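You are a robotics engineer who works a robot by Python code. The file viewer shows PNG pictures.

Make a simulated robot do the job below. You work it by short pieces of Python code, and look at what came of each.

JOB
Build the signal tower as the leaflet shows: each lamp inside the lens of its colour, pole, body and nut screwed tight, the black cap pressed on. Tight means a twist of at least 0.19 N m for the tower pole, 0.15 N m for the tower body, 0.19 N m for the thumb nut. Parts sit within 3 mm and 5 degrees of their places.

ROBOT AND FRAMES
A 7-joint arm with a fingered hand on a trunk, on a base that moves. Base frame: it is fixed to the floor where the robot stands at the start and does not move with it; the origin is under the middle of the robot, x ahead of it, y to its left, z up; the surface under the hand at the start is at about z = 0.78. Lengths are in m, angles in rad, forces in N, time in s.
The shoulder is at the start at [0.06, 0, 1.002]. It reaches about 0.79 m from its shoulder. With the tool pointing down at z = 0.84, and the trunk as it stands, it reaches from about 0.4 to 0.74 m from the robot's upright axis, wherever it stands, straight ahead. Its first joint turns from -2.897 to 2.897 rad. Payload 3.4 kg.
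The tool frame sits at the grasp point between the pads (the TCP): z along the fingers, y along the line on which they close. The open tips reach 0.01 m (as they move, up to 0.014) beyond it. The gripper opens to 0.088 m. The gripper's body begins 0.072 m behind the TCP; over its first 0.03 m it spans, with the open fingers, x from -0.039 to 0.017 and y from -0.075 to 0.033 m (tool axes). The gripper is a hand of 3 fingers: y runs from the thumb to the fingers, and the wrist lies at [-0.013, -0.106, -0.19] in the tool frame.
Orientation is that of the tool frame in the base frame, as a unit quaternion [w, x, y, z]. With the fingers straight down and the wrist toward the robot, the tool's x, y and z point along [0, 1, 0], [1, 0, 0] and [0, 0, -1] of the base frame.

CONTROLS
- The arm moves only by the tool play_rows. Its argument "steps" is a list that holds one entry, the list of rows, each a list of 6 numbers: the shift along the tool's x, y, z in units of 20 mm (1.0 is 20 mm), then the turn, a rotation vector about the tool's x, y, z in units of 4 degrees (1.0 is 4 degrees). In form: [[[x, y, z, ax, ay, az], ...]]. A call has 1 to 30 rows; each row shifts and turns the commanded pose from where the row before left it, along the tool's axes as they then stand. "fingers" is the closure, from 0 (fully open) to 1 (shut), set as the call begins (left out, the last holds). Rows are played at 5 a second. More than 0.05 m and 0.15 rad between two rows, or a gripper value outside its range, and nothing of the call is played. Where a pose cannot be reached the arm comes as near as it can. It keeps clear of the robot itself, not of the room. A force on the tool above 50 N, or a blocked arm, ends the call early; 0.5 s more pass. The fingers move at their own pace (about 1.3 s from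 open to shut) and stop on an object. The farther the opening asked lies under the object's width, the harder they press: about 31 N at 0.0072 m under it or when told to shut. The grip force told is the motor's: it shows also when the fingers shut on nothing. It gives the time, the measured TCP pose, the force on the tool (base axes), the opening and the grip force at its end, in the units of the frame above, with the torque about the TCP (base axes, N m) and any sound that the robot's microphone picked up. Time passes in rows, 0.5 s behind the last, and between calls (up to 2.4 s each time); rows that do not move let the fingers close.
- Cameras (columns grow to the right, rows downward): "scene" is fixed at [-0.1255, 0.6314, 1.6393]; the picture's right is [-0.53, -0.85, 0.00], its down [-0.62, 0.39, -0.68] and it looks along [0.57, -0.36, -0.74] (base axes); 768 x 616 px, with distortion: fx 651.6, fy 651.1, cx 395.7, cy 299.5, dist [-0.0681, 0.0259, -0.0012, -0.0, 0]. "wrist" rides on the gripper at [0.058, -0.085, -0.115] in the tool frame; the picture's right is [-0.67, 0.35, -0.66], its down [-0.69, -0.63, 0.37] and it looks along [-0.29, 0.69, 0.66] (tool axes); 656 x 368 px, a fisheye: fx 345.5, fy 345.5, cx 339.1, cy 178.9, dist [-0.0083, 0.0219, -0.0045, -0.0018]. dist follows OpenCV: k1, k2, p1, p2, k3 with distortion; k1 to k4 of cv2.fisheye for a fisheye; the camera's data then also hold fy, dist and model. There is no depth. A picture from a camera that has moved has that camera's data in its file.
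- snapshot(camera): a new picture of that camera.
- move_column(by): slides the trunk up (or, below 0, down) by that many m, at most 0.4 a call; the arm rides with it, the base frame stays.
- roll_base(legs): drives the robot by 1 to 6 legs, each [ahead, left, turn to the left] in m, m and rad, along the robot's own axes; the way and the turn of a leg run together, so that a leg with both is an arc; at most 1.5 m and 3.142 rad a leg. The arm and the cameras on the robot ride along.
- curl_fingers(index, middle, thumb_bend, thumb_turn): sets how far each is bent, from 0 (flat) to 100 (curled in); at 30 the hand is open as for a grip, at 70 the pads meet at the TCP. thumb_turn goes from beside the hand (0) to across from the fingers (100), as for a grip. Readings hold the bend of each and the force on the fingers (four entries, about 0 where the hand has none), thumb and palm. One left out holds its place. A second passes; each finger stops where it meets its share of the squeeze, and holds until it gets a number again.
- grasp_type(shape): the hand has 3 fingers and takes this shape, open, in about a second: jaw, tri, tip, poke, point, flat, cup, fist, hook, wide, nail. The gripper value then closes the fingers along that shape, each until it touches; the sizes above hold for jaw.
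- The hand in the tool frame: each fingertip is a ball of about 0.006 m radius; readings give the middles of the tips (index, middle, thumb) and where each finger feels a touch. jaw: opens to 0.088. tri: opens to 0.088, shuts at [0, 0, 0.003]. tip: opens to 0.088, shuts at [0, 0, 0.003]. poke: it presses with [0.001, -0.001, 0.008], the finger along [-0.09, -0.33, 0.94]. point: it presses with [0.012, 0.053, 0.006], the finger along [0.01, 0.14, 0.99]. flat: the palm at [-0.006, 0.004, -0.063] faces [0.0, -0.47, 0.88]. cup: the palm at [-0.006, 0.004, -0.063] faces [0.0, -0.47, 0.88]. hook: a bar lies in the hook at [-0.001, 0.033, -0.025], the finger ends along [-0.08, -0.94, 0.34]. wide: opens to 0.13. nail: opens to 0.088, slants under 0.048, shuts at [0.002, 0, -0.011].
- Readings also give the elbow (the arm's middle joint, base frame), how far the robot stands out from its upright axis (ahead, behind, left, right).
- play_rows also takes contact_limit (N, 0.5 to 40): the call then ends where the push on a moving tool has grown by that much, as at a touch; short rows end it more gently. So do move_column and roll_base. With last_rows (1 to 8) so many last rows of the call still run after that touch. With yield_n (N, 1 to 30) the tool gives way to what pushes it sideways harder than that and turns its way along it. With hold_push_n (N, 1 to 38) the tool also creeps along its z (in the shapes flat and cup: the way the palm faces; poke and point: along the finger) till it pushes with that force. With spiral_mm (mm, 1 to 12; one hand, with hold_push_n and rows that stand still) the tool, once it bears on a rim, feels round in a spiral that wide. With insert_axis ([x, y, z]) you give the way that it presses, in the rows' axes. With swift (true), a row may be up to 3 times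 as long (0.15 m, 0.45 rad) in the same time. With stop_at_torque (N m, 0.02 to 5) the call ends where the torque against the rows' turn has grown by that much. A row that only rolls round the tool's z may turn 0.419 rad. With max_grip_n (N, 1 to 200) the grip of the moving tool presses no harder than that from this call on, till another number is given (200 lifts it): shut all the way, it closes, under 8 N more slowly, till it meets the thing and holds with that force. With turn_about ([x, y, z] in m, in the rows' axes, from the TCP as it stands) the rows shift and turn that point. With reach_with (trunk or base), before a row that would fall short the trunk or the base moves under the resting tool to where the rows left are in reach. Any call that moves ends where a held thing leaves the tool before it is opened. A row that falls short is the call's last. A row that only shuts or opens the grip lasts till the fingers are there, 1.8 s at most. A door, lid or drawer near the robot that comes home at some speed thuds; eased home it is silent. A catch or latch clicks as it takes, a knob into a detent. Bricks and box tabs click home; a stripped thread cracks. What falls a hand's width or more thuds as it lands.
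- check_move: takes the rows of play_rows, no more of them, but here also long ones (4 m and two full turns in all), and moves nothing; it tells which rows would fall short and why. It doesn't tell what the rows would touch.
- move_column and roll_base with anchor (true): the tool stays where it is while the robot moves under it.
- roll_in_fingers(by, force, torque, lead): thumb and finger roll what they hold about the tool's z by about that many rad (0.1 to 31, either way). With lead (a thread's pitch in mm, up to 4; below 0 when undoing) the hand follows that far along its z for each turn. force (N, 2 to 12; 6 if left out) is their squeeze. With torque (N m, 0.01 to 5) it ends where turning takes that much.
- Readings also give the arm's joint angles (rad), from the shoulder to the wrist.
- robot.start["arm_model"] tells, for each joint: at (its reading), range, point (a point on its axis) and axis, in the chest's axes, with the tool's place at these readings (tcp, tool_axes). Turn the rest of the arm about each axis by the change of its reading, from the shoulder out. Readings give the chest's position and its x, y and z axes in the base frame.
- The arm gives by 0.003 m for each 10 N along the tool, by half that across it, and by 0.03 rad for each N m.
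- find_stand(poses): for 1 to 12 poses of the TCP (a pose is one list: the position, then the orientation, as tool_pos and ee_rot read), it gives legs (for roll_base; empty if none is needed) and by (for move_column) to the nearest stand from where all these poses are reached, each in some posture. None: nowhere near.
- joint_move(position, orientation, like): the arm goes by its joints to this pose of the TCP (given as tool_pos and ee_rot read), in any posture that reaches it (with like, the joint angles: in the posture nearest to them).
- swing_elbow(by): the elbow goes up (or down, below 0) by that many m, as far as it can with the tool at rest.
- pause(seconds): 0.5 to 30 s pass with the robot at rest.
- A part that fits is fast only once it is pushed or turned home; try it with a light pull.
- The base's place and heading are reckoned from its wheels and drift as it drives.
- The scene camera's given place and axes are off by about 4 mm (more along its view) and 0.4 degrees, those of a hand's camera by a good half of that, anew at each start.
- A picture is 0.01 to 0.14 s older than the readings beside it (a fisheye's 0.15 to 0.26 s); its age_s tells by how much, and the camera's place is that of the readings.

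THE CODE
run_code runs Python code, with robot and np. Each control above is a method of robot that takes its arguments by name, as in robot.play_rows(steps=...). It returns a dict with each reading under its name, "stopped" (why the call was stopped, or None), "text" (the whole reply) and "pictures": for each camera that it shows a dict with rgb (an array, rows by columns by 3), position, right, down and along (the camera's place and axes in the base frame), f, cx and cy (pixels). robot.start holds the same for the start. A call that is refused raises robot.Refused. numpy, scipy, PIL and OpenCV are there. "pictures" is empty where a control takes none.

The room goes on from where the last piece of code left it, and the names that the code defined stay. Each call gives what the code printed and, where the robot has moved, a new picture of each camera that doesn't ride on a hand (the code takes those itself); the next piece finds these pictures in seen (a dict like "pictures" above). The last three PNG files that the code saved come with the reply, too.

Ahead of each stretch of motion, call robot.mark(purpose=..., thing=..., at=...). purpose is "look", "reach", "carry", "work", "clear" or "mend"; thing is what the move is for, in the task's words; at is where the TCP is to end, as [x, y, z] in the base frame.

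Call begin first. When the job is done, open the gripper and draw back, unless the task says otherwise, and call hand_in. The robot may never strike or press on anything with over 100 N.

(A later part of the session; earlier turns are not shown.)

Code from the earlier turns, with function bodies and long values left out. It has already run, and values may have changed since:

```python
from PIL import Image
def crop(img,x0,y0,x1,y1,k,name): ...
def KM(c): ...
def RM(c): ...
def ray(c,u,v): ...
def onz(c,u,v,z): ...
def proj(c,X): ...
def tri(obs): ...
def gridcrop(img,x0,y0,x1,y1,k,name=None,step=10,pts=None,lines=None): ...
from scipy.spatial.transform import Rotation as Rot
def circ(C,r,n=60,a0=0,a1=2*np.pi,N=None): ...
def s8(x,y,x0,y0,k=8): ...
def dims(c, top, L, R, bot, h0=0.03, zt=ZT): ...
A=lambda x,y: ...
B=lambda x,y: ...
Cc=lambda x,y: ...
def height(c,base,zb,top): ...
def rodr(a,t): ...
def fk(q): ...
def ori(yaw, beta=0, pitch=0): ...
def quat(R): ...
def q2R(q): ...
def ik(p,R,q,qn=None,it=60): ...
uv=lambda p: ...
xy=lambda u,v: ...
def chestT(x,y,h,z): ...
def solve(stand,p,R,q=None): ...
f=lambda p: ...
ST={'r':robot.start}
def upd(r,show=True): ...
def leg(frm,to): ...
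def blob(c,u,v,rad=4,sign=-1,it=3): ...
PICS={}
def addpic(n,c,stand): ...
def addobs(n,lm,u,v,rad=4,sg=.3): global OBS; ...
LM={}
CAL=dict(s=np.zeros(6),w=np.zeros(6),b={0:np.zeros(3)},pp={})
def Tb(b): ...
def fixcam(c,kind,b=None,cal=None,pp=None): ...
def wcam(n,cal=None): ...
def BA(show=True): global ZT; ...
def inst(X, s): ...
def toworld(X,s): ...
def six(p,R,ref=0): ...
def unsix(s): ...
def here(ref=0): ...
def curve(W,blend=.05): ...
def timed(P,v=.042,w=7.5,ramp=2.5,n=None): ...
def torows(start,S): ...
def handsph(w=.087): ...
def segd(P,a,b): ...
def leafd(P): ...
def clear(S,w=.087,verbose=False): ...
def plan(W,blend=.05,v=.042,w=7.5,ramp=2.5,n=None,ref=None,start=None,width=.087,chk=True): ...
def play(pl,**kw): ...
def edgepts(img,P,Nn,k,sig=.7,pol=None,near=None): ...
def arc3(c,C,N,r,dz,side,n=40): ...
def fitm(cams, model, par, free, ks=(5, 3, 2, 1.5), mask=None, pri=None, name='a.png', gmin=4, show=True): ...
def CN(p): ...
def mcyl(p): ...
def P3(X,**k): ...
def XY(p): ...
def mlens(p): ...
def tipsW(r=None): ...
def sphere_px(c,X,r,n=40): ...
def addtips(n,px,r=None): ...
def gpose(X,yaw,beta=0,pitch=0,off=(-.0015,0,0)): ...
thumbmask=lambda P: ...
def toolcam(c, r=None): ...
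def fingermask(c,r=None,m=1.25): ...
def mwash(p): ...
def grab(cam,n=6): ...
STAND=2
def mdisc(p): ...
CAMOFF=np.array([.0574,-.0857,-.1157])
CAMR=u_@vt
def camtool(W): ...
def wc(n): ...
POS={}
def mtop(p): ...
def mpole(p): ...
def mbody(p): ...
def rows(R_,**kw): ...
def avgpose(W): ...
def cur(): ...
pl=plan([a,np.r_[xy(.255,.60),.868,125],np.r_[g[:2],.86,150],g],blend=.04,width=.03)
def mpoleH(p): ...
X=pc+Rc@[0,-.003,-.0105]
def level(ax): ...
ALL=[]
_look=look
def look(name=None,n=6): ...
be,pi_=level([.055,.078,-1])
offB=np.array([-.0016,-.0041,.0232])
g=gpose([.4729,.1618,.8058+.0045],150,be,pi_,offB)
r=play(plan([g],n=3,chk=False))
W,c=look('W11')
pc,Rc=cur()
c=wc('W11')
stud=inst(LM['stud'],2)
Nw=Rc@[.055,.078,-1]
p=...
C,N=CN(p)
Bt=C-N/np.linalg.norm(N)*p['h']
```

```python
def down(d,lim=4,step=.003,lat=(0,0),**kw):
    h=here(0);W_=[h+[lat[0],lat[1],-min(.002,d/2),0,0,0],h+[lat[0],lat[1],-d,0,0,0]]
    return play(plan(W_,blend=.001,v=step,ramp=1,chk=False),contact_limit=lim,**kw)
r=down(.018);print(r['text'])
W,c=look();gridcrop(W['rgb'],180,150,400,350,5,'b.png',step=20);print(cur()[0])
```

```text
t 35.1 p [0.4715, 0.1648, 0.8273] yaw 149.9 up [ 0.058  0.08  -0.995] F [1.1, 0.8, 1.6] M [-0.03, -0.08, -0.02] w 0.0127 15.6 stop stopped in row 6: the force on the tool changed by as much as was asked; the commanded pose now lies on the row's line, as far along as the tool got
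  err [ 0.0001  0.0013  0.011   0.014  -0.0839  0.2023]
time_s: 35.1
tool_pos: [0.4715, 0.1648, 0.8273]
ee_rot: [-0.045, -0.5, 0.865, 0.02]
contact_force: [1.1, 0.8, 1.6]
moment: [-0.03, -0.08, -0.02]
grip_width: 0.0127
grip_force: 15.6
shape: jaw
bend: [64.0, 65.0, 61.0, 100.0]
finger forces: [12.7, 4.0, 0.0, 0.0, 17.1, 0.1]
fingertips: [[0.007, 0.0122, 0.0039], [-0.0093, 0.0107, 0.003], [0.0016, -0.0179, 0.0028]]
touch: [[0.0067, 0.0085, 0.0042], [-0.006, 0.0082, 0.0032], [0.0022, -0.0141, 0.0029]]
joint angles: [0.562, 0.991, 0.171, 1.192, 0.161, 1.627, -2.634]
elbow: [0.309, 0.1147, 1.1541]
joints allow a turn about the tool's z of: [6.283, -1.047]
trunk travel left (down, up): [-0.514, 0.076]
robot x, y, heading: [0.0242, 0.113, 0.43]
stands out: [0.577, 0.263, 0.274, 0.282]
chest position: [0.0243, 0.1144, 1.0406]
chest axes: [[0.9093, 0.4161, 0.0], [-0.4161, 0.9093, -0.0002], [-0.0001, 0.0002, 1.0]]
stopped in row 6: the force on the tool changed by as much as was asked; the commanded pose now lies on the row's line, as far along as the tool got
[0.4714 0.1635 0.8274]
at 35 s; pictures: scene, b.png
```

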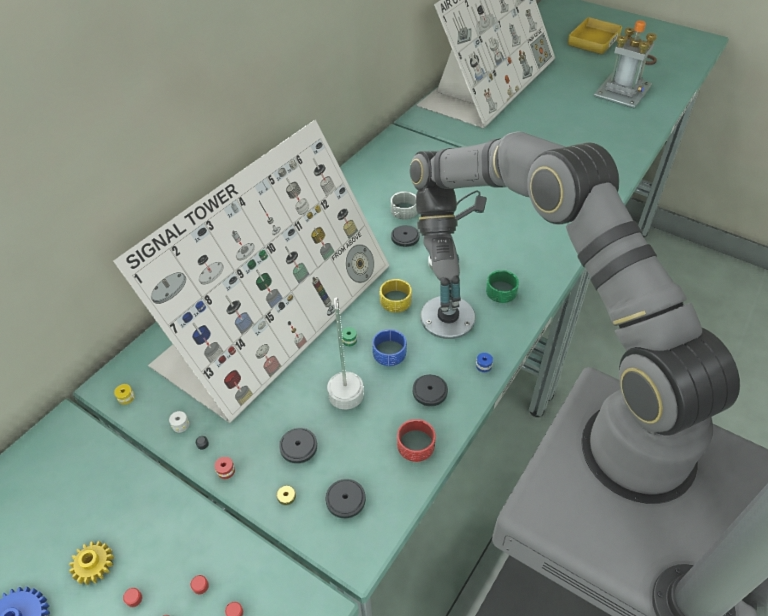

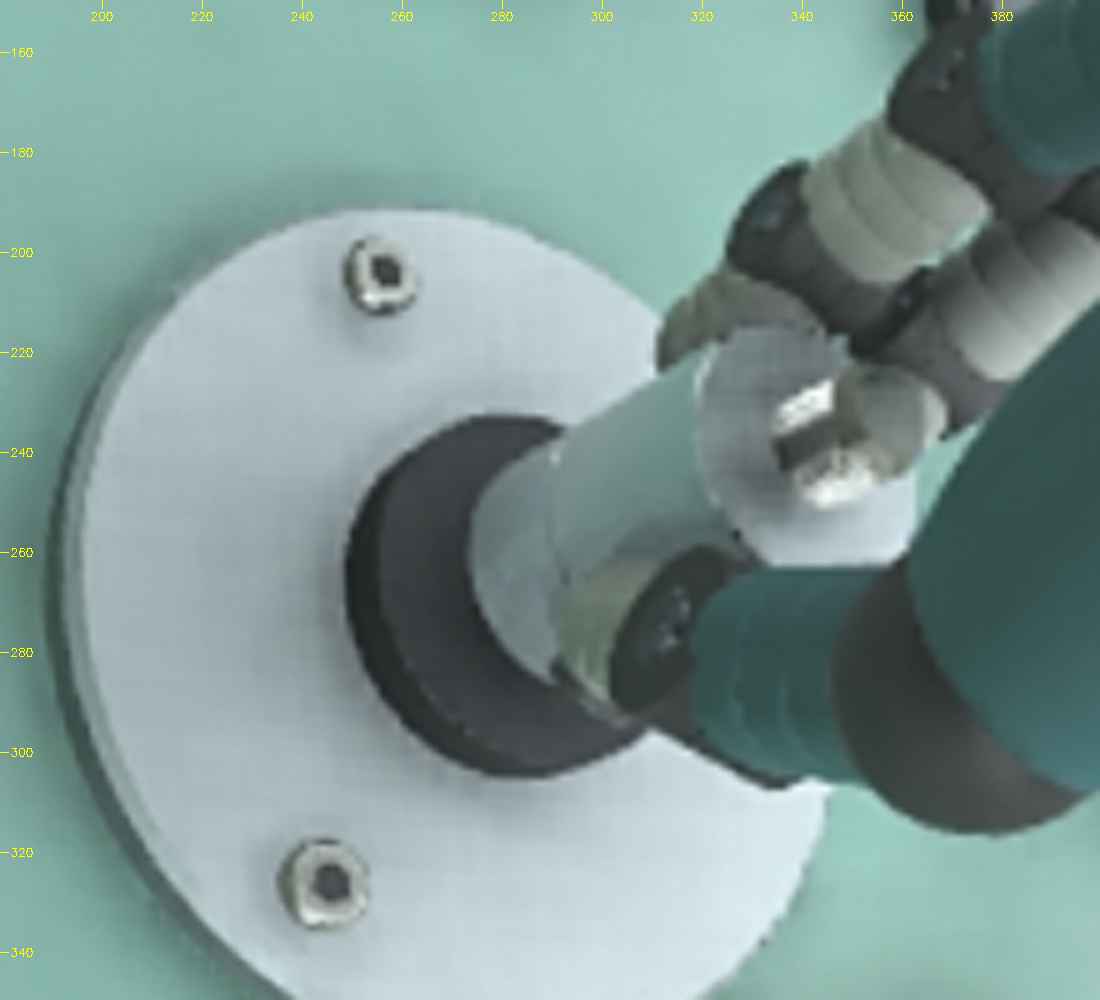

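```python
def regis(name,W=None,lms=('s1','s2','s3'),rad=5,ba=True):
    W=W or ST['W'];addpic(name,W,STAND);c=fixcam(W,'w');fm=fingermask(c,W['r'],1.3);n=0
    for lm in lms:
        q=proj(c,inst(LM[lm],STAND))
        if 8<q[0,0]<648 and 8<q[0,1]<360 and not fm(q)[0] and q[0,0]<360:
            u,v=blob(W,*q[0],rad)
            if np.hypot(u-q[0,0],v-q[0,1])<4.5:addobs(name,lm,u,v,0,.5);n+=1
    if ba:BA(False)
    return wc(name),n
c,n=regis('W12',lms=('s2','s3'));pc,Rc=cur()
def truepose(name):
    # tool pose that agrees with the registered picture
    c=wc(name);d=CAL['w'];M=Rot.from_rotvec(d[3:]).as_matrix()@RM(c);p=c['position']-M.T@d[:3];R=M.T@CAMR
    return p-R@CAMOFF,R
pt,Rt=truepose('W12');stud=inst(LM['stud'],2);ta=Rt.T@(np.r_[stud[:2],pt[2]]-pt);print(n,pt-pc,'axis in tool',ta)
def polefit(c,Rc,pc,z0=None,name='a.png'):
    Nw=np.array([0,0,1.]);X=np.r_[stud[:2],z0 or pc[2]+.009]
    return fitm(c,mpoleH,P3(X,r=.0124,rs=.0044,hs=.010,rb=.0126,h=.0334,nx=0,ny=0,sg=1),['x','y','z','nx','ny'],name=name,ks=(3,2,1.5),gmin=1.5,pri=dict(x=.0005,y=.0005))
p=polefit(c,Rt,pt,name=None)
dn=Rc.T@[0,0,-1.]
robot.mark(purpose='work',thing='tower pole',at=[float(stud[0]),float(stud[1]),.818])
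R_=[np.r_[0,0,0,dn*a/4] for a in [4,7]+[8.4]*14]
r=rows(R_,turn_about=[float(x) for x in ta],hold_push_n=3,insert_axis=[float(x) for x in dn],stop_at_torque=.15);print(r['text'])
W,c=look();gridcrop(W['rgb'],180,150,400,350,5,'b.png',step=20);print(cur()[0])
```

```text
2 [ 0.0001 -0.0002 -0.0001] axis in tool [ 0.0002 -0.0017 -0.0001]
{'x': ((0.4729), 0.0001), 'y': ((0.1625), 0.0001), 'z': ((0.8358), 0.0002), 'nx': ((-0.0244), 0.0024), 'ny': ((0.0363), 0.0022)} med res px 0.24 n 223
t 39.0 p [0.4745, 0.1626, 0.8254] yaw 21.1 up [ 0.062  0.083 -0.995] F [1.9, 2.5, 4.0] M [0.01, -0.03, 0.03] w 0.0135 16.3 stop None
time_s: 39.0
tool_pos: [0.4745, 0.1626, 0.8254]
ee_rot: [-0.002, 0.564, 0.824, 0.052]
contact_force: [1.9, 2.5, 4.0]
moment: [0.01, -0.03, 0.03]
grip_width: 0.0135
grip_force: 16.3
shape: jaw
bend: [63.0, 66.0, 60.0, 98.0]
finger forces: [16.1, 6.8, 0.0, 0.0, 16.6, 0.1]
fingertips: [[0.0, 0.0131, 0.0045], [-0.0097, 0.0107, 0.0035], [0.0057, -0.0169, 0.0022]]
touch: [[0.0, 0.0109, 0.0041], [-0.0072, 0.0077, 0.0029], [0.0045, -0.0151, 0.0031]]
joint angles: [0.876, 0.401, 0.314, 2.304, 2.061, 0.328, -2.536]
elbow: [0.2012, 0.0909, 1.2673]
joints allow a turn about the tool's z of: [0.349, -3.491]
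trunk travel left (down, up): [-0.514, 0.076]
robot x, y, heading: [0.0242, 0.113, 0.43]
stands out: [0.473, 0.264, 0.274, 0.272]
chest position: [0.0239, 0.1144, 1.0406]
chest axes: [[0.9093, 0.4162, 0.0003], [-0.4162, 0.9093, -0.0004], [-0.0005, 0.0002, 1.0]]
[0.4748 0.1628 0.8253]
at 39 s; pictures: scene, b.png
```

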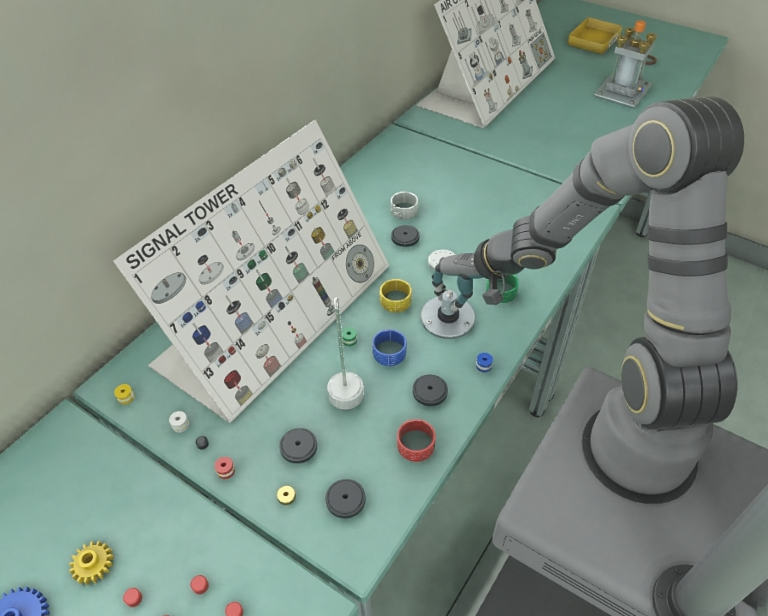

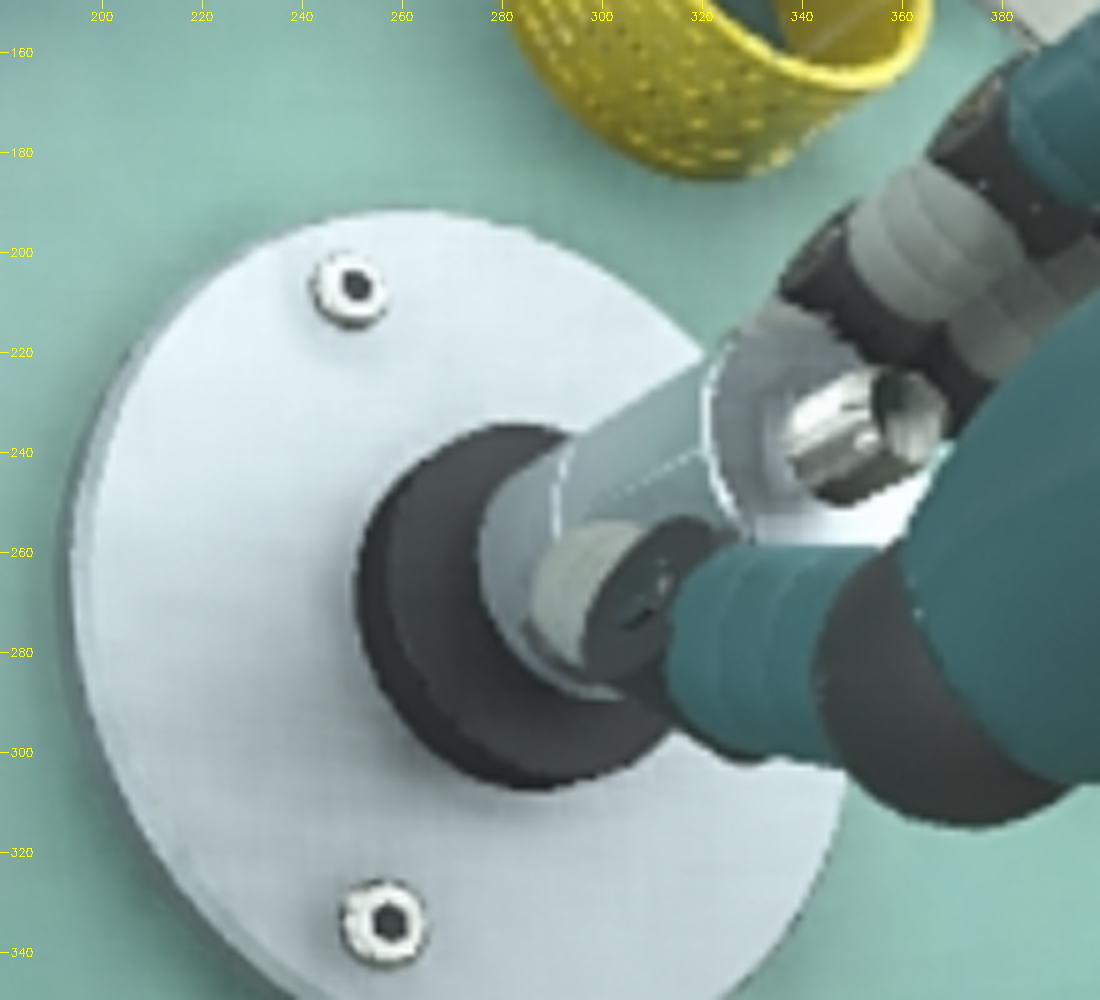

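```python
c,n=regis('W13');pt,Rt=truepose('W13');print(n,pt,pt-cur()[0]);stud=inst(LM['stud'],2);print(stud)
def mpole2(p):
    C,N=CN(p);N=N/np.linalg.norm(N)
    return [(C,N,p['r'],0,(-60,25)),(C+N*p['hs'],N,p['rs'],0,'all'),(C,N,p['rb'],-p['h'],(-75,0)),('line',C-N*.003,C-N*.03,p['rb'],1)]
for nm in('W12','W13'):
    p=fitm(wc(nm),mpole2 if nm=='W13' else mpoleH,P3(np.r_[stud[:2],.835],r=.0124,rs=.0042,hs=.010,rb=.0126,h=.0334,nx=0,ny=0,sg=1),['x','y','z','nx','ny'],name='a.png',ks=(3,2,1.5),gmin=1.5,pri=dict(x=.0005,y=.0005))
    C,N=CN(p);print(C-N*.0334)
```

```text
2 [0.4749 0.163  0.8254] [0.0001 0.0002 0.0001]
[0.4729 0.1624 0.8059]
{'x': ((0.4725), 0.0001), 'y': ((0.1629), 0.0001), 'z': ((0.8356), 0.0002), 'nx': ((-0.042), 0.002), 'ny': ((0.0535), 0.0022)} med res px 0.24 n 230
[0.4739 0.1612 0.8022]
{'x': ((0.4699), 0.0003), 'y': ((0.1622), 0.0), 'z': ((0.8387), 0.0003), 'nx': ((0.0246), 0.0035), 'ny': ((0.0094), 0.0021)} med res px 0.23 n 150
[0.4691 0.1619 0.8053]
at 39 s; pictures: a.png
```

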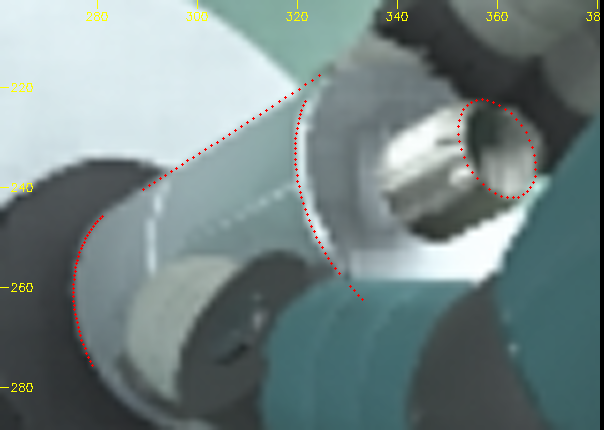

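```python
def mpb(p):
    C,N=CN(p);return [(C,N,p['rb'],0,(-75,40)),('line',C+N*.003,C+N*.028,p['rb'],1)]
ims=[]
for nm in('W12','W13'):
    c=wc(nm);fm=fingermask(c,PICS[nm][0]['r'],1.1)
    p=fitm(c,mpb,P3(np.r_[stud[:2],.802],rb=.0128),['z','rb'],name=None,ks=(3,2,1.5),gmin=1.5,mask=fm)
    z=p['z'];L_=[proj(c,circ(np.r_[stud[:2],zz],rr,80)) for zz,rr in((z,p['rb']),(z+.0334,.0124),(z+.0434,.004),(.7935,.0191))]
    ims.append(gridcrop(c['rgb'],240,200,380,320,6,None,step=20,lines=L_))
Image.fromarray(np.hstack(ims)).save('a.png')
```

```text
{'z': ((0.8008), 0.0002), 'rb': ((0.0126), 0.0001)} med res px 0.06 n 40
{'z': ((0.7997), 0.0002), 'rb': ((0.0119), 0.0001)} med res px 0.13 n 32
at 39 s; pictures: a.png
```

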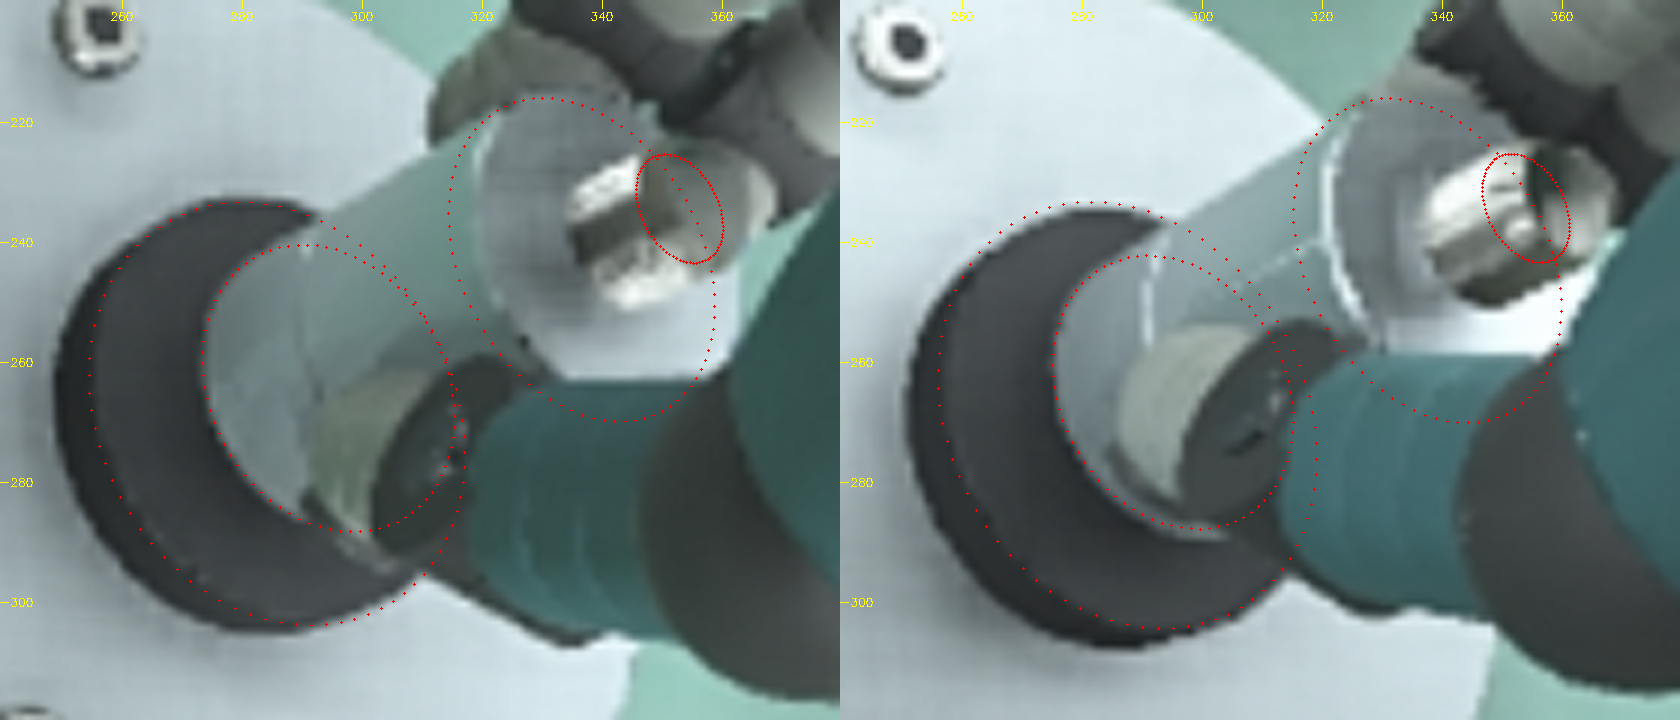

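```python
robot.mark(purpose='work',thing='tower pole',at=[float(stud[0]),float(stud[1]),.822])
r=upd(robot.grasp_type(shape='tip'));print(r['fingertips'],r['bend'])
g=np.r_[stud[:2],.829,65,0,0]
r=play(plan([g],width=.04),fingers=.55);print(r['fingertips'],r['bend'],r['joint angles'],r.get("joints allow a turn about the tool's z of"))
W,c=look();c,n=regis('W14');pt,Rt=truepose('W14');print(n,pt,Rt.T@(np.r_[stud[:2],pt[2]]-pt))
def poleview(c,name='a.png'):
    fm=fingermask(c,c['r'],1.1)
    p=fitm(c,mpb,P3(np.r_[stud[:2],ST.get('zb',.8005)],rb=.0126),['z'],name=None,ks=(4,2,1.5),gmin=1.5,mask=fm)
    z=p['z'];ST['zb']=z;L_=[proj(c,circ(np.r_[stud[:2],zz],rr,80)) for zz,rr in((z,p['rb']),(z+.036,.0124),(z+.046,.004),(.7935,.0191))]
    gridcrop(c['rgb'],230,150,420,340,6,name,step=20,lines=L_,pts=proj(c,tipsW(c['r'])))
poleview(c)
```

```text
t 39.9 p [0.474, 0.1634, 0.824] yaw 21.1 up [ 0.061  0.082 -0.995] F [1.3, 0.0, -0.1] M [0.0, 0.01, -0.02] w 0.0801 0.0 stop None
[[0.0021, 0.0488, 0.003], [-0.0083, -0.0027, -0.0358], [0.0002, -0.0476, 0.0017]] [32.0, 91.0, 23.0, 100.0]
clear {'leaf': (0.128, 0, 6), 'wall': (0.393, 2, 5), 'body': (0.186, 8, 5)} ikerr 0.0000 q [ 0.63  0.52 -0.01  1.99  1.02  0.76 -2.15]
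9 rows; every row is in reach
fingertips at the last pose, as now bent (base frame): [[0.495, 0.207, 0.827], [0.48, 0.156, 0.869], [0.453, 0.117, 0.828]]
t 42.8 p [0.4735, 0.1613, 0.8302] yaw 65.0 up [ 0.  0. -1.] F [-0.9, -0.1, -0.4] M [0.01, -0.01, 0.03] w 0.0396 0.1 stop None
  err [ 0.0006 -0.0011  0.0012  0.0419  0.     -0.    ]
[[0.0001, 0.0251, 0.0029], [-0.0073, -0.0036, -0.039], [0.0001, -0.0266, 0.0028]] [52.0, 93.0, 52.0, 100.0] [0.836, 0.534, 0.215, 1.983, 0.887, 0.698, -2.077] [0.698, -2.618]
2 [0.4735 0.1615 0.8296] [0.0009 0.0005 0.    ]
{'z': ((0.8012), 0.0001)} med res px 0.15 n 44
at 43 s; pictures: scene, a.png
```

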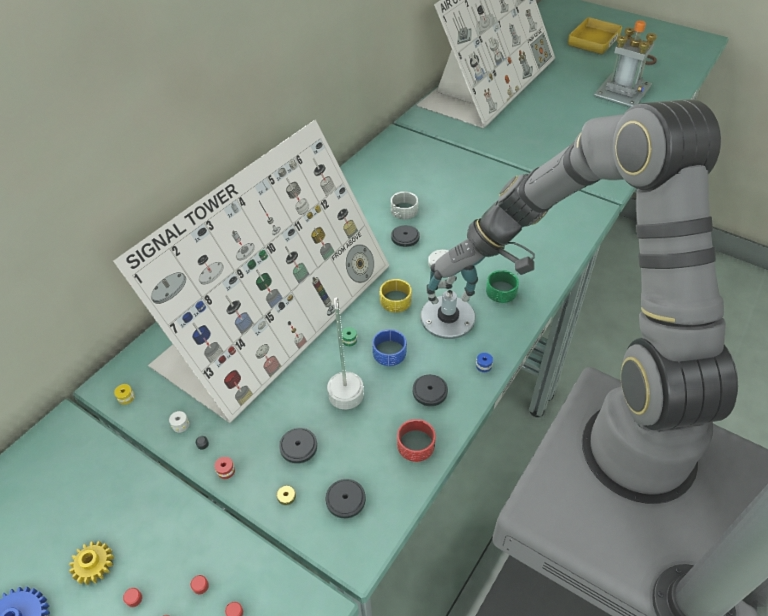

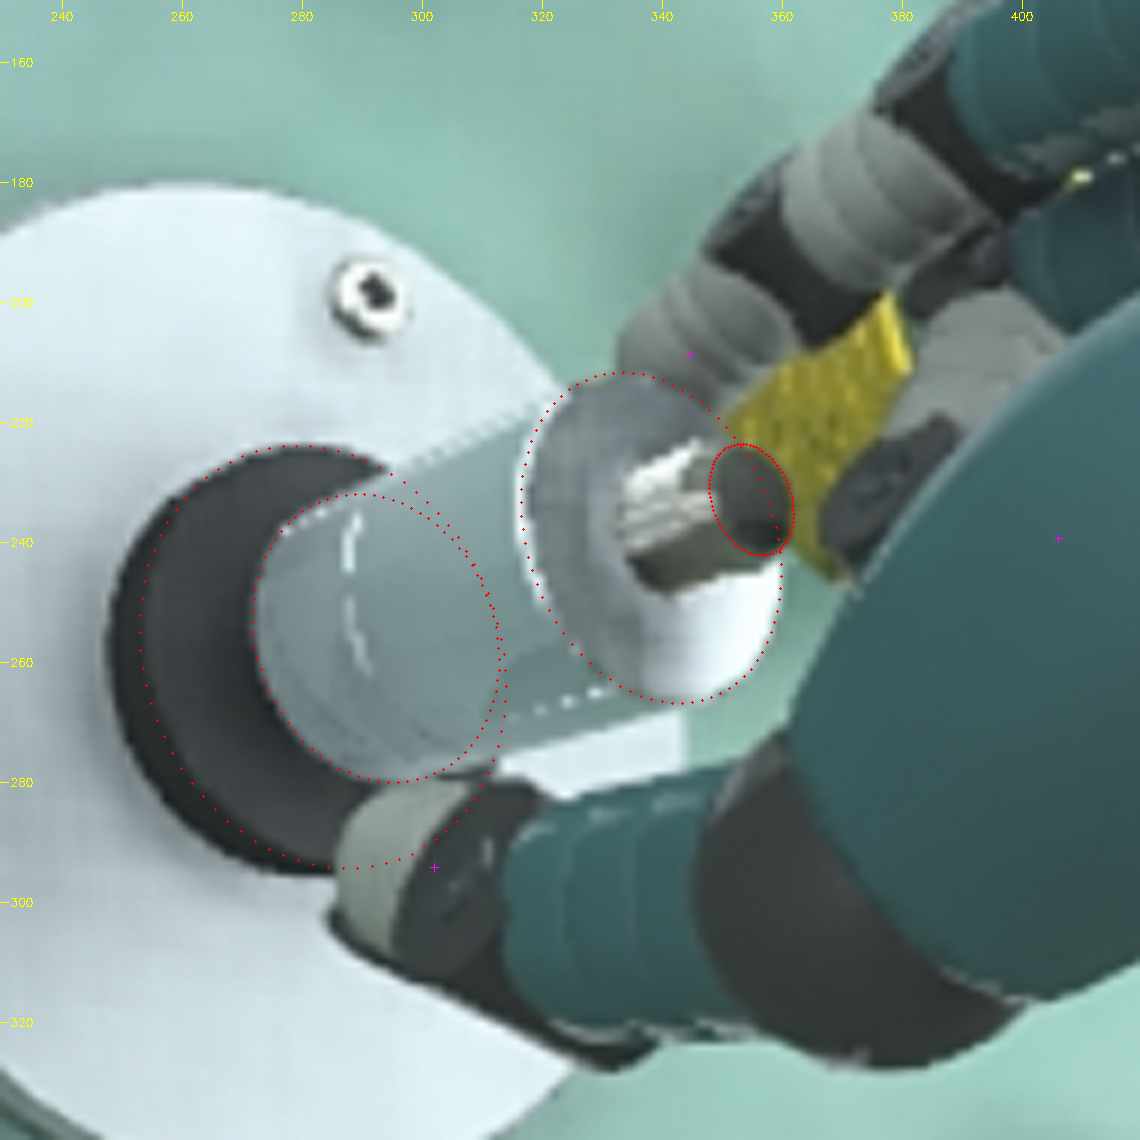

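```python
r=upd(robot.roll_in_fingers(by=9.4,force=6,torque=.1,lead=2));print(r['text'])
W,c=look();c,n=regis('W15');pt,Rt=truepose('W15');print(n,pt,Rt.T@(np.r_[stud[:2],pt[2]]-pt));ST['zb']=.799;poleview(c)
```

```text
t 73.7 p [0.4741, 0.161, 0.8266] yaw 64.9 up [ 0.  0. -1.] F [0.7, 0.6, -0.9] M [0.01, -0.01, -0.02] w 0.0283 0.0 stop None
time_s: 73.7
tool_pos: [0.4741, 0.161, 0.8266]
ee_rot: [0.0, 0.217, 0.976, 0.0]
contact_force: [0.7, 0.6, -0.9]
mean force: [0.09, 0.45, -0.02]
moment: [0.01, -0.01, -0.02]
grip_width: 0.0283
grip_force: 0.0
shape: tip
bend: [57.0, 96.0, 60.0, 100.0]
finger forces: [0.0, 0.0, 0.0, 0.1, 0.1, 0.1]
fingertips: [[0.0042, 0.021, 0.003], [-0.0079, -0.0025, -0.0432], [-0.0037, -0.0197, 0.0027]]
joint angles: [0.836, 0.541, 0.216, 1.981, 0.89, 0.691, -2.084]
elbow: [0.2336, 0.0799, 1.2452]
trunk travel left (down, up): [-0.514, 0.076]
robot x, y, heading: [0.0242, 0.1129, 0.43]
stands out: [0.468, 0.264, 0.274, 0.272]
chest position: [0.0233, 0.1143, 1.0406]
chest axes: [[0.9093, 0.4161, 0.0003], [-0.4161, 0.9093, -0.0001], [-0.0003, 0.0, 1.0]]
fingers rolled: 9.372
strokes: 14
2 [0.4735 0.1609 0.827 ] [0.0012 0.0011 0.    ]
{'z': ((0.7977), 0.0001)} med res px 0.19 n 40
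at 74 s; pictures: scene, a.png
```

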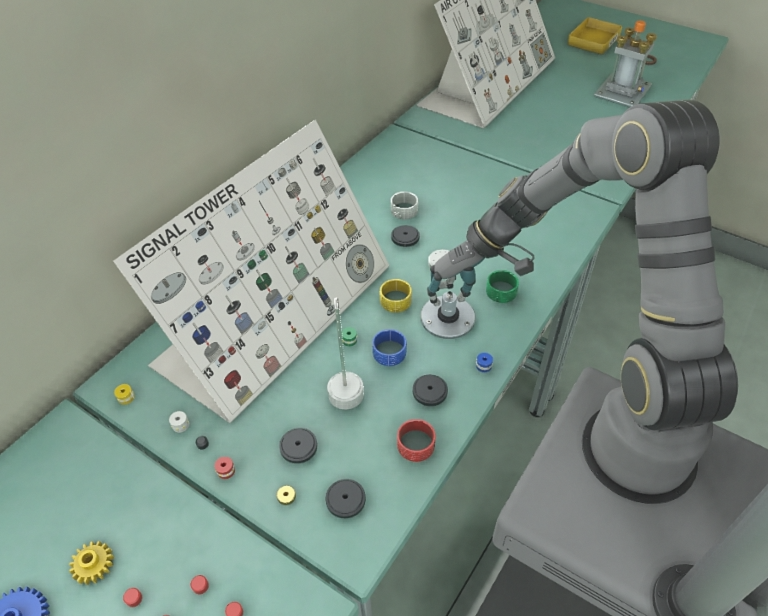

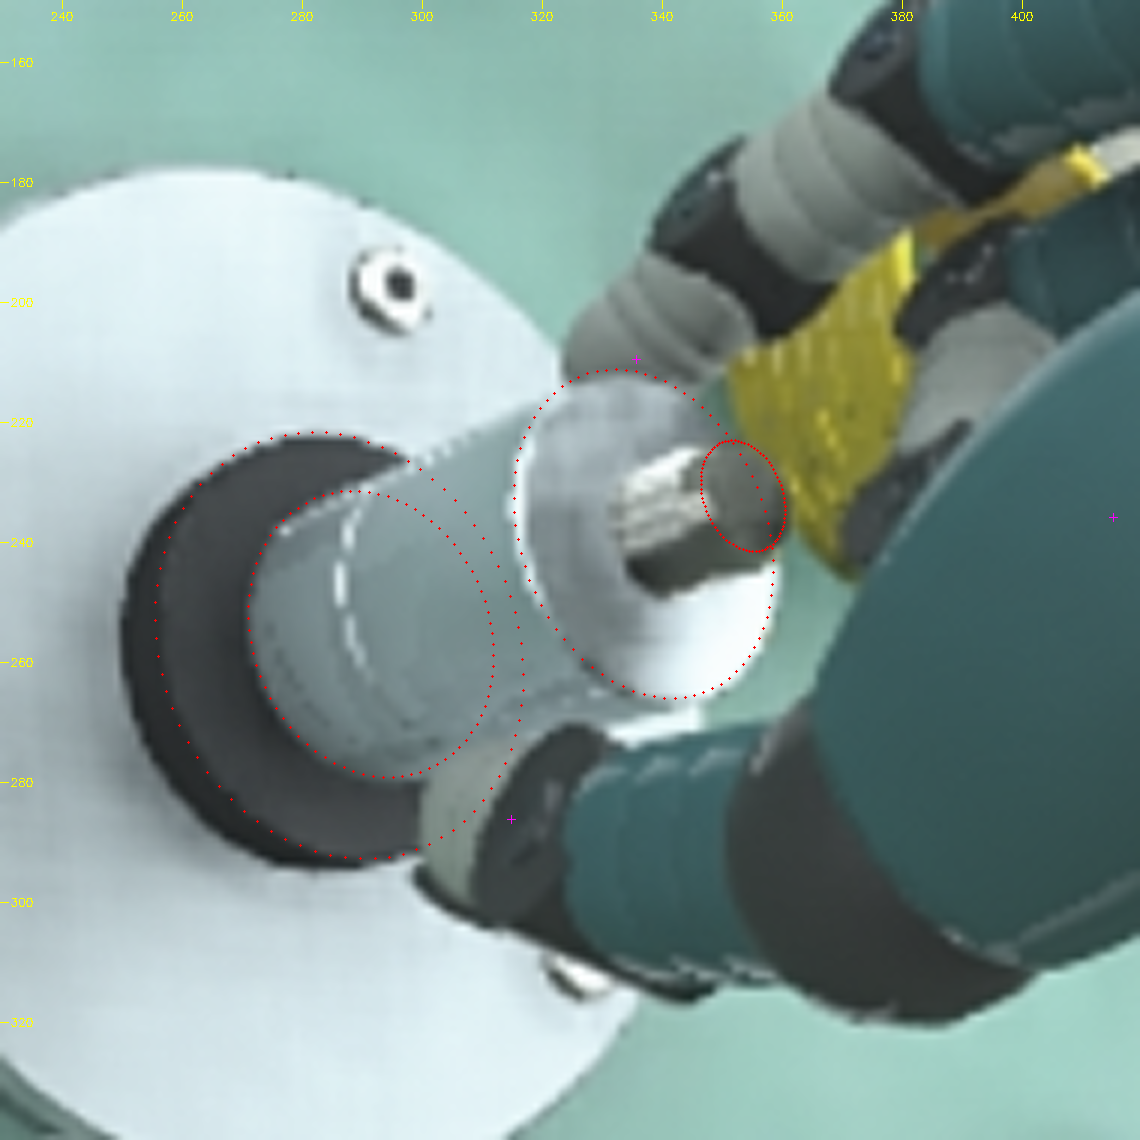

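```python
r=upd(robot.roll_in_fingers(by=16,force=6,torque=.06,lead=2.3));print(r['text'])
W,c=look();c,n=regis('W16');pt,Rt=truepose('W16');print(n,pt,Rt.T@(np.r_[stud[:2],pt[2]]-pt));ST['zb']=.794;poleview(c)
```

```text
t 98.1 p [0.4733, 0.162, 0.8241] yaw 64.9 up [ 0.  0. -1.] F [0.0, 0.1, 0.1] M [-0.01, -0.01, 0.01] w 0.0283 0.0 stop the twist at the wrist rose to the torque asked for
time_s: 98.1
tool_pos: [0.4733, 0.162, 0.8241]
ee_rot: [0.0, 0.217, 0.976, 0.0]
contact_force: [0.0, 0.1, 0.1]
mean force: [-0.17, -0.14, -0.03]
moment: [-0.01, -0.01, 0.01]
grip_width: 0.0283
grip_force: 0.0
shape: tip
bend: [55.0, 95.0, 58.0, 100.0]
finger forces: [0.1, 0.1, 0.0, 0.1, 0.0, 0.1]
fingertips: [[-0.0004, 0.0222, 0.0029], [-0.0079, -0.0026, -0.0423], [-0.0003, -0.0201, 0.0032]]
joint angles: [0.838, 0.55, 0.218, 1.981, 0.894, 0.686, -2.091]
elbow: [0.2333, 0.0788, 1.2475]
trunk travel left (down, up): [-0.514, 0.076]
robot x, y, heading: [0.0241, 0.1129, 0.43]
stands out: [0.468, 0.264, 0.274, 0.272]
chest position: [0.0233, 0.1143, 1.0406]
chest axes: [[0.9093, 0.4161, 0.0003], [-0.4161, 0.9093, -0.0001], [-0.0003, 0.0, 1.0]]
fingers rolled: 7.906
strokes: 11
stopped: the twist at the wrist rose to the torque asked for
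2 [0.4733 0.1613 0.8241] [0.0009 0.0008 0.    ]
{'z': ((0.7956), 0.0001)} med res px 0.23 n 40
at 98 s; pictures: scene, a.png
```

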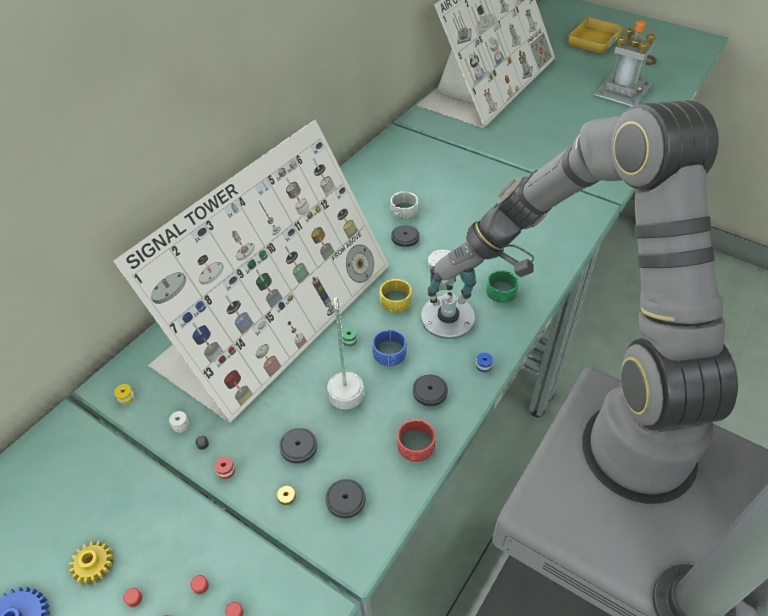

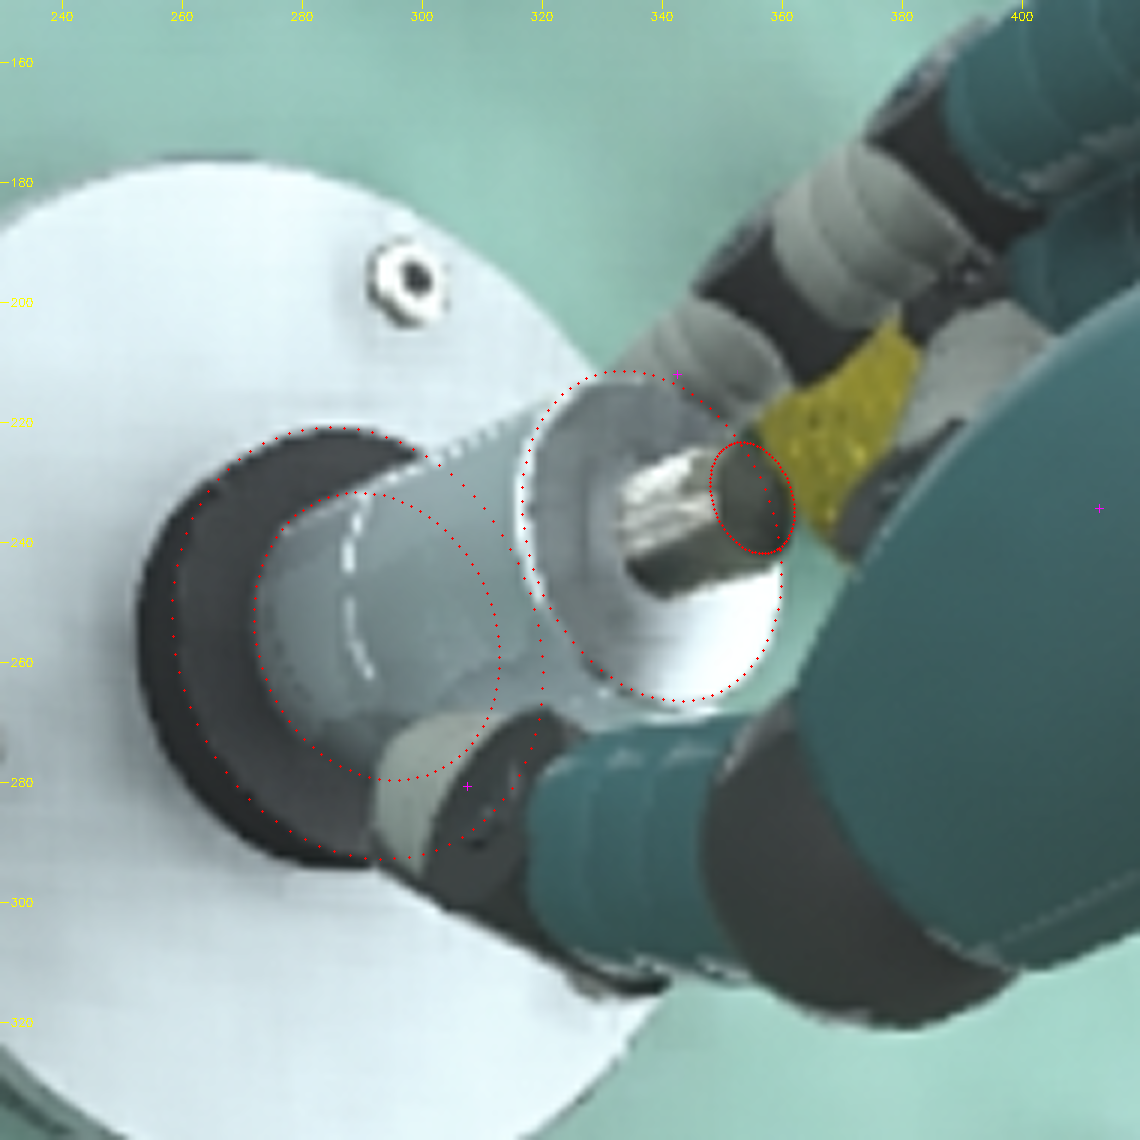

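```python
pt,Rt=truepose('W16');h=here(65)
g=np.r_[stud[:2]+(h[:2]-pt[:2]),h[2]-.001,115,0,0]
r=play(plan([g],chk=False),fingers=.6)
r=rows([[0]*6]*2,fingers=1,max_grip_n=200);print(r['fingertips'],r.get('touch'),r['finger forces'])
r=rows([[0,0,0,0,0,.75]]*26,stop_at_torque=.22);print(r['text'])
W,c=look();c,n=regis('W17');poleview(c)
```

```text
t 100.5 p [0.4733, 0.1625, 0.8231] yaw 115.3 up [ 0.002  0.    -1.   ] F [0.2, 0.6, 0.8] M [-0.01, 0.01, 0.03] w 0.0338 0.1 stop None
  err [ 0.0005 -0.0001 -0.0001  0.2937  0.1118 -0.0251]
t 102.0 p [0.4733, 0.1624, 0.8228] yaw 115.1 up [ 0.004  0.001 -1.   ] F [0.5, 0.5, -0.5] M [0.02, 0.05, -0.01] w 0.0161 31.0 stop None
[[-0.0008, 0.0147, 0.0033], [-0.0072, -0.0027, -0.0439], [0.0008, -0.015, 0.0026]] [[-0.0002, 0.0136, 0.0028], None, [0.0002, -0.012, 0.0025]] [29.6, 0.0, 0.0, 0.0, 29.7, 0.1]
t 105.4 p [0.4706, 0.1629, 0.824] yaw 89.0 up [ 0.01   0.002 -1.   ] F [-0.9, 0.9, 0.9] M [0.03, 0.04, 0.23] w 0.0145 30.9 stop stopped in row 10: the torque grew by the amount asked; the commanded pose is now the measured one
time_s: 105.4
tool_pos: [0.4706, 0.1629, 0.824]
ee_rot: [-0.005, 0.009, 1.0, 0.001]
contact_force: [-0.9, 0.9, 0.9]
moment: [0.03, 0.04, 0.23]
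grip_width: 0.0145
grip_force: 30.9
shape: tip
bend: [62.0, 100.0, 61.0, 100.0]
finger forces: [32.4, 0.1, 0.0, 0.0, 31.9, 0.0]
fingertips: [[0.0015, 0.0148, 0.0033], [-0.0079, -0.0015, -0.0496], [-0.0023, -0.0153, 0.0026]]
touch: [[0.0007, 0.0123, 0.0021], -, [-0.0018, -0.0119, 0.0025]]
joint angles: [0.808, 0.672, 0.216, 1.77, 0.628, 0.955, -2.183]
elbow: [0.2542, 0.0751, 1.2219]
joints allow a turn about the tool's z of: [1.047, -2.269]
trunk travel left (down, up): [-0.514, 0.076]
robot x, y, heading: [0.0242, 0.113, 0.43]
stands out: [0.463, 0.264, 0.274, 0.303]
chest position: [0.0234, 0.1144, 1.0406]
chest axes: [[0.9093, 0.4161, 0.0003], [-0.4161, 0.9093, -0.0001], [-0.0003, 0.0, 1.0]]
stopped in row 10: the torque grew by the amount asked; the commanded pose is now the measured one
{'z': ((0.7955), 0.0001)} med res px 0.22 n 40
at 105 s; pictures: scene, a.png
```

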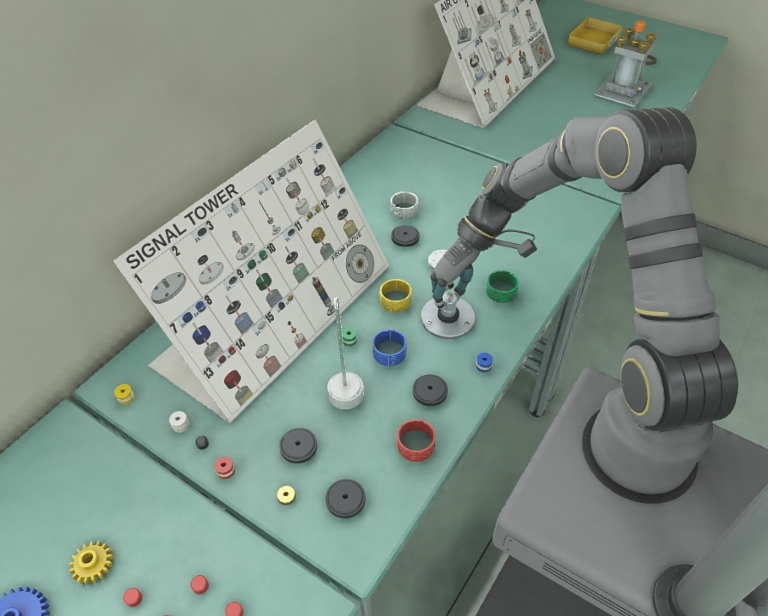

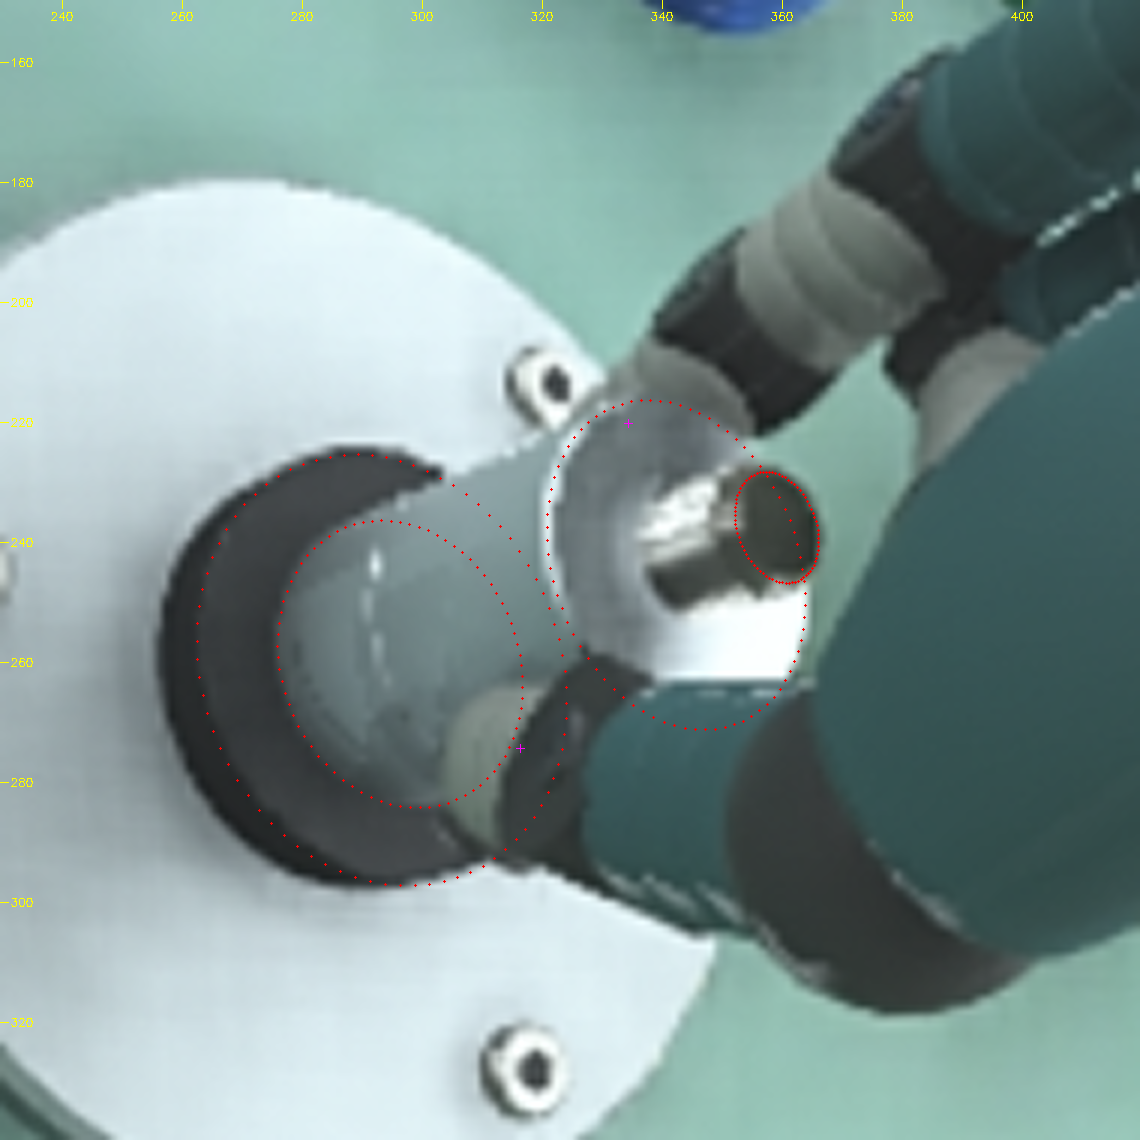

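```python
r=rows([[0,0,0,0,0,.42]]*3+[[0]*6]*2,stop_at_torque=.1);print(r['text'])
```

```text
t 106.9 p [0.4708, 0.1629, 0.8239] yaw 84.8 up [ 0.01   0.002 -1.   ] F [1.1, 0.9, 1.0] M [0.05, 0.04, 0.34] w 0.0149 30.8 stop stopped in row 4: the torque grew by the amount asked; the commanded pose is now the measured one
time_s: 106.9
tool_pos: [0.4708, 0.1629, 0.8239]
ee_rot: [-0.005, 0.045, 0.999, 0.001]
contact_force: [1.1, 0.9, 1.0]
moment: [0.05, 0.04, 0.34]
grip_width: 0.0149
grip_force: 30.8
shape: tip
bend: [62.0, 100.0, 61.0, 100.0]
finger forces: [32.6, 0.0, 0.1, 0.0, 32.0, 0.0]
fingertips: [[0.0004, 0.0152, 0.0035], [-0.0079, -0.0015, -0.0496], [-0.0015, -0.0148, 0.0025]]
touch: [[0.0, 0.0122, 0.0031], -, [-0.0019, -0.0119, 0.0017]]
joint angles: [0.817, 0.651, 0.218, 1.806, 0.667, 0.909, -2.161]
elbow: [0.2516, 0.0747, 1.2267]
joints allow a turn about the tool's z of: [0.873, -2.269]
trunk travel left (down, up): [-0.514, 0.076]
robot x, y, heading: [0.0242, 0.113, 0.43]
stands out: [0.463, 0.264, 0.274, 0.299]
chest position: [0.0235, 0.1144, 1.0406]
chest axes: [[0.9093, 0.4161, 0.0002], [-0.4161, 0.9093, -0.0001], [-0.0002, 0.0, 1.0]]
stopped in row 4: the torque grew by the amount asked; the commanded pose is now the measured one
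at 107 s; pictures: scene
```

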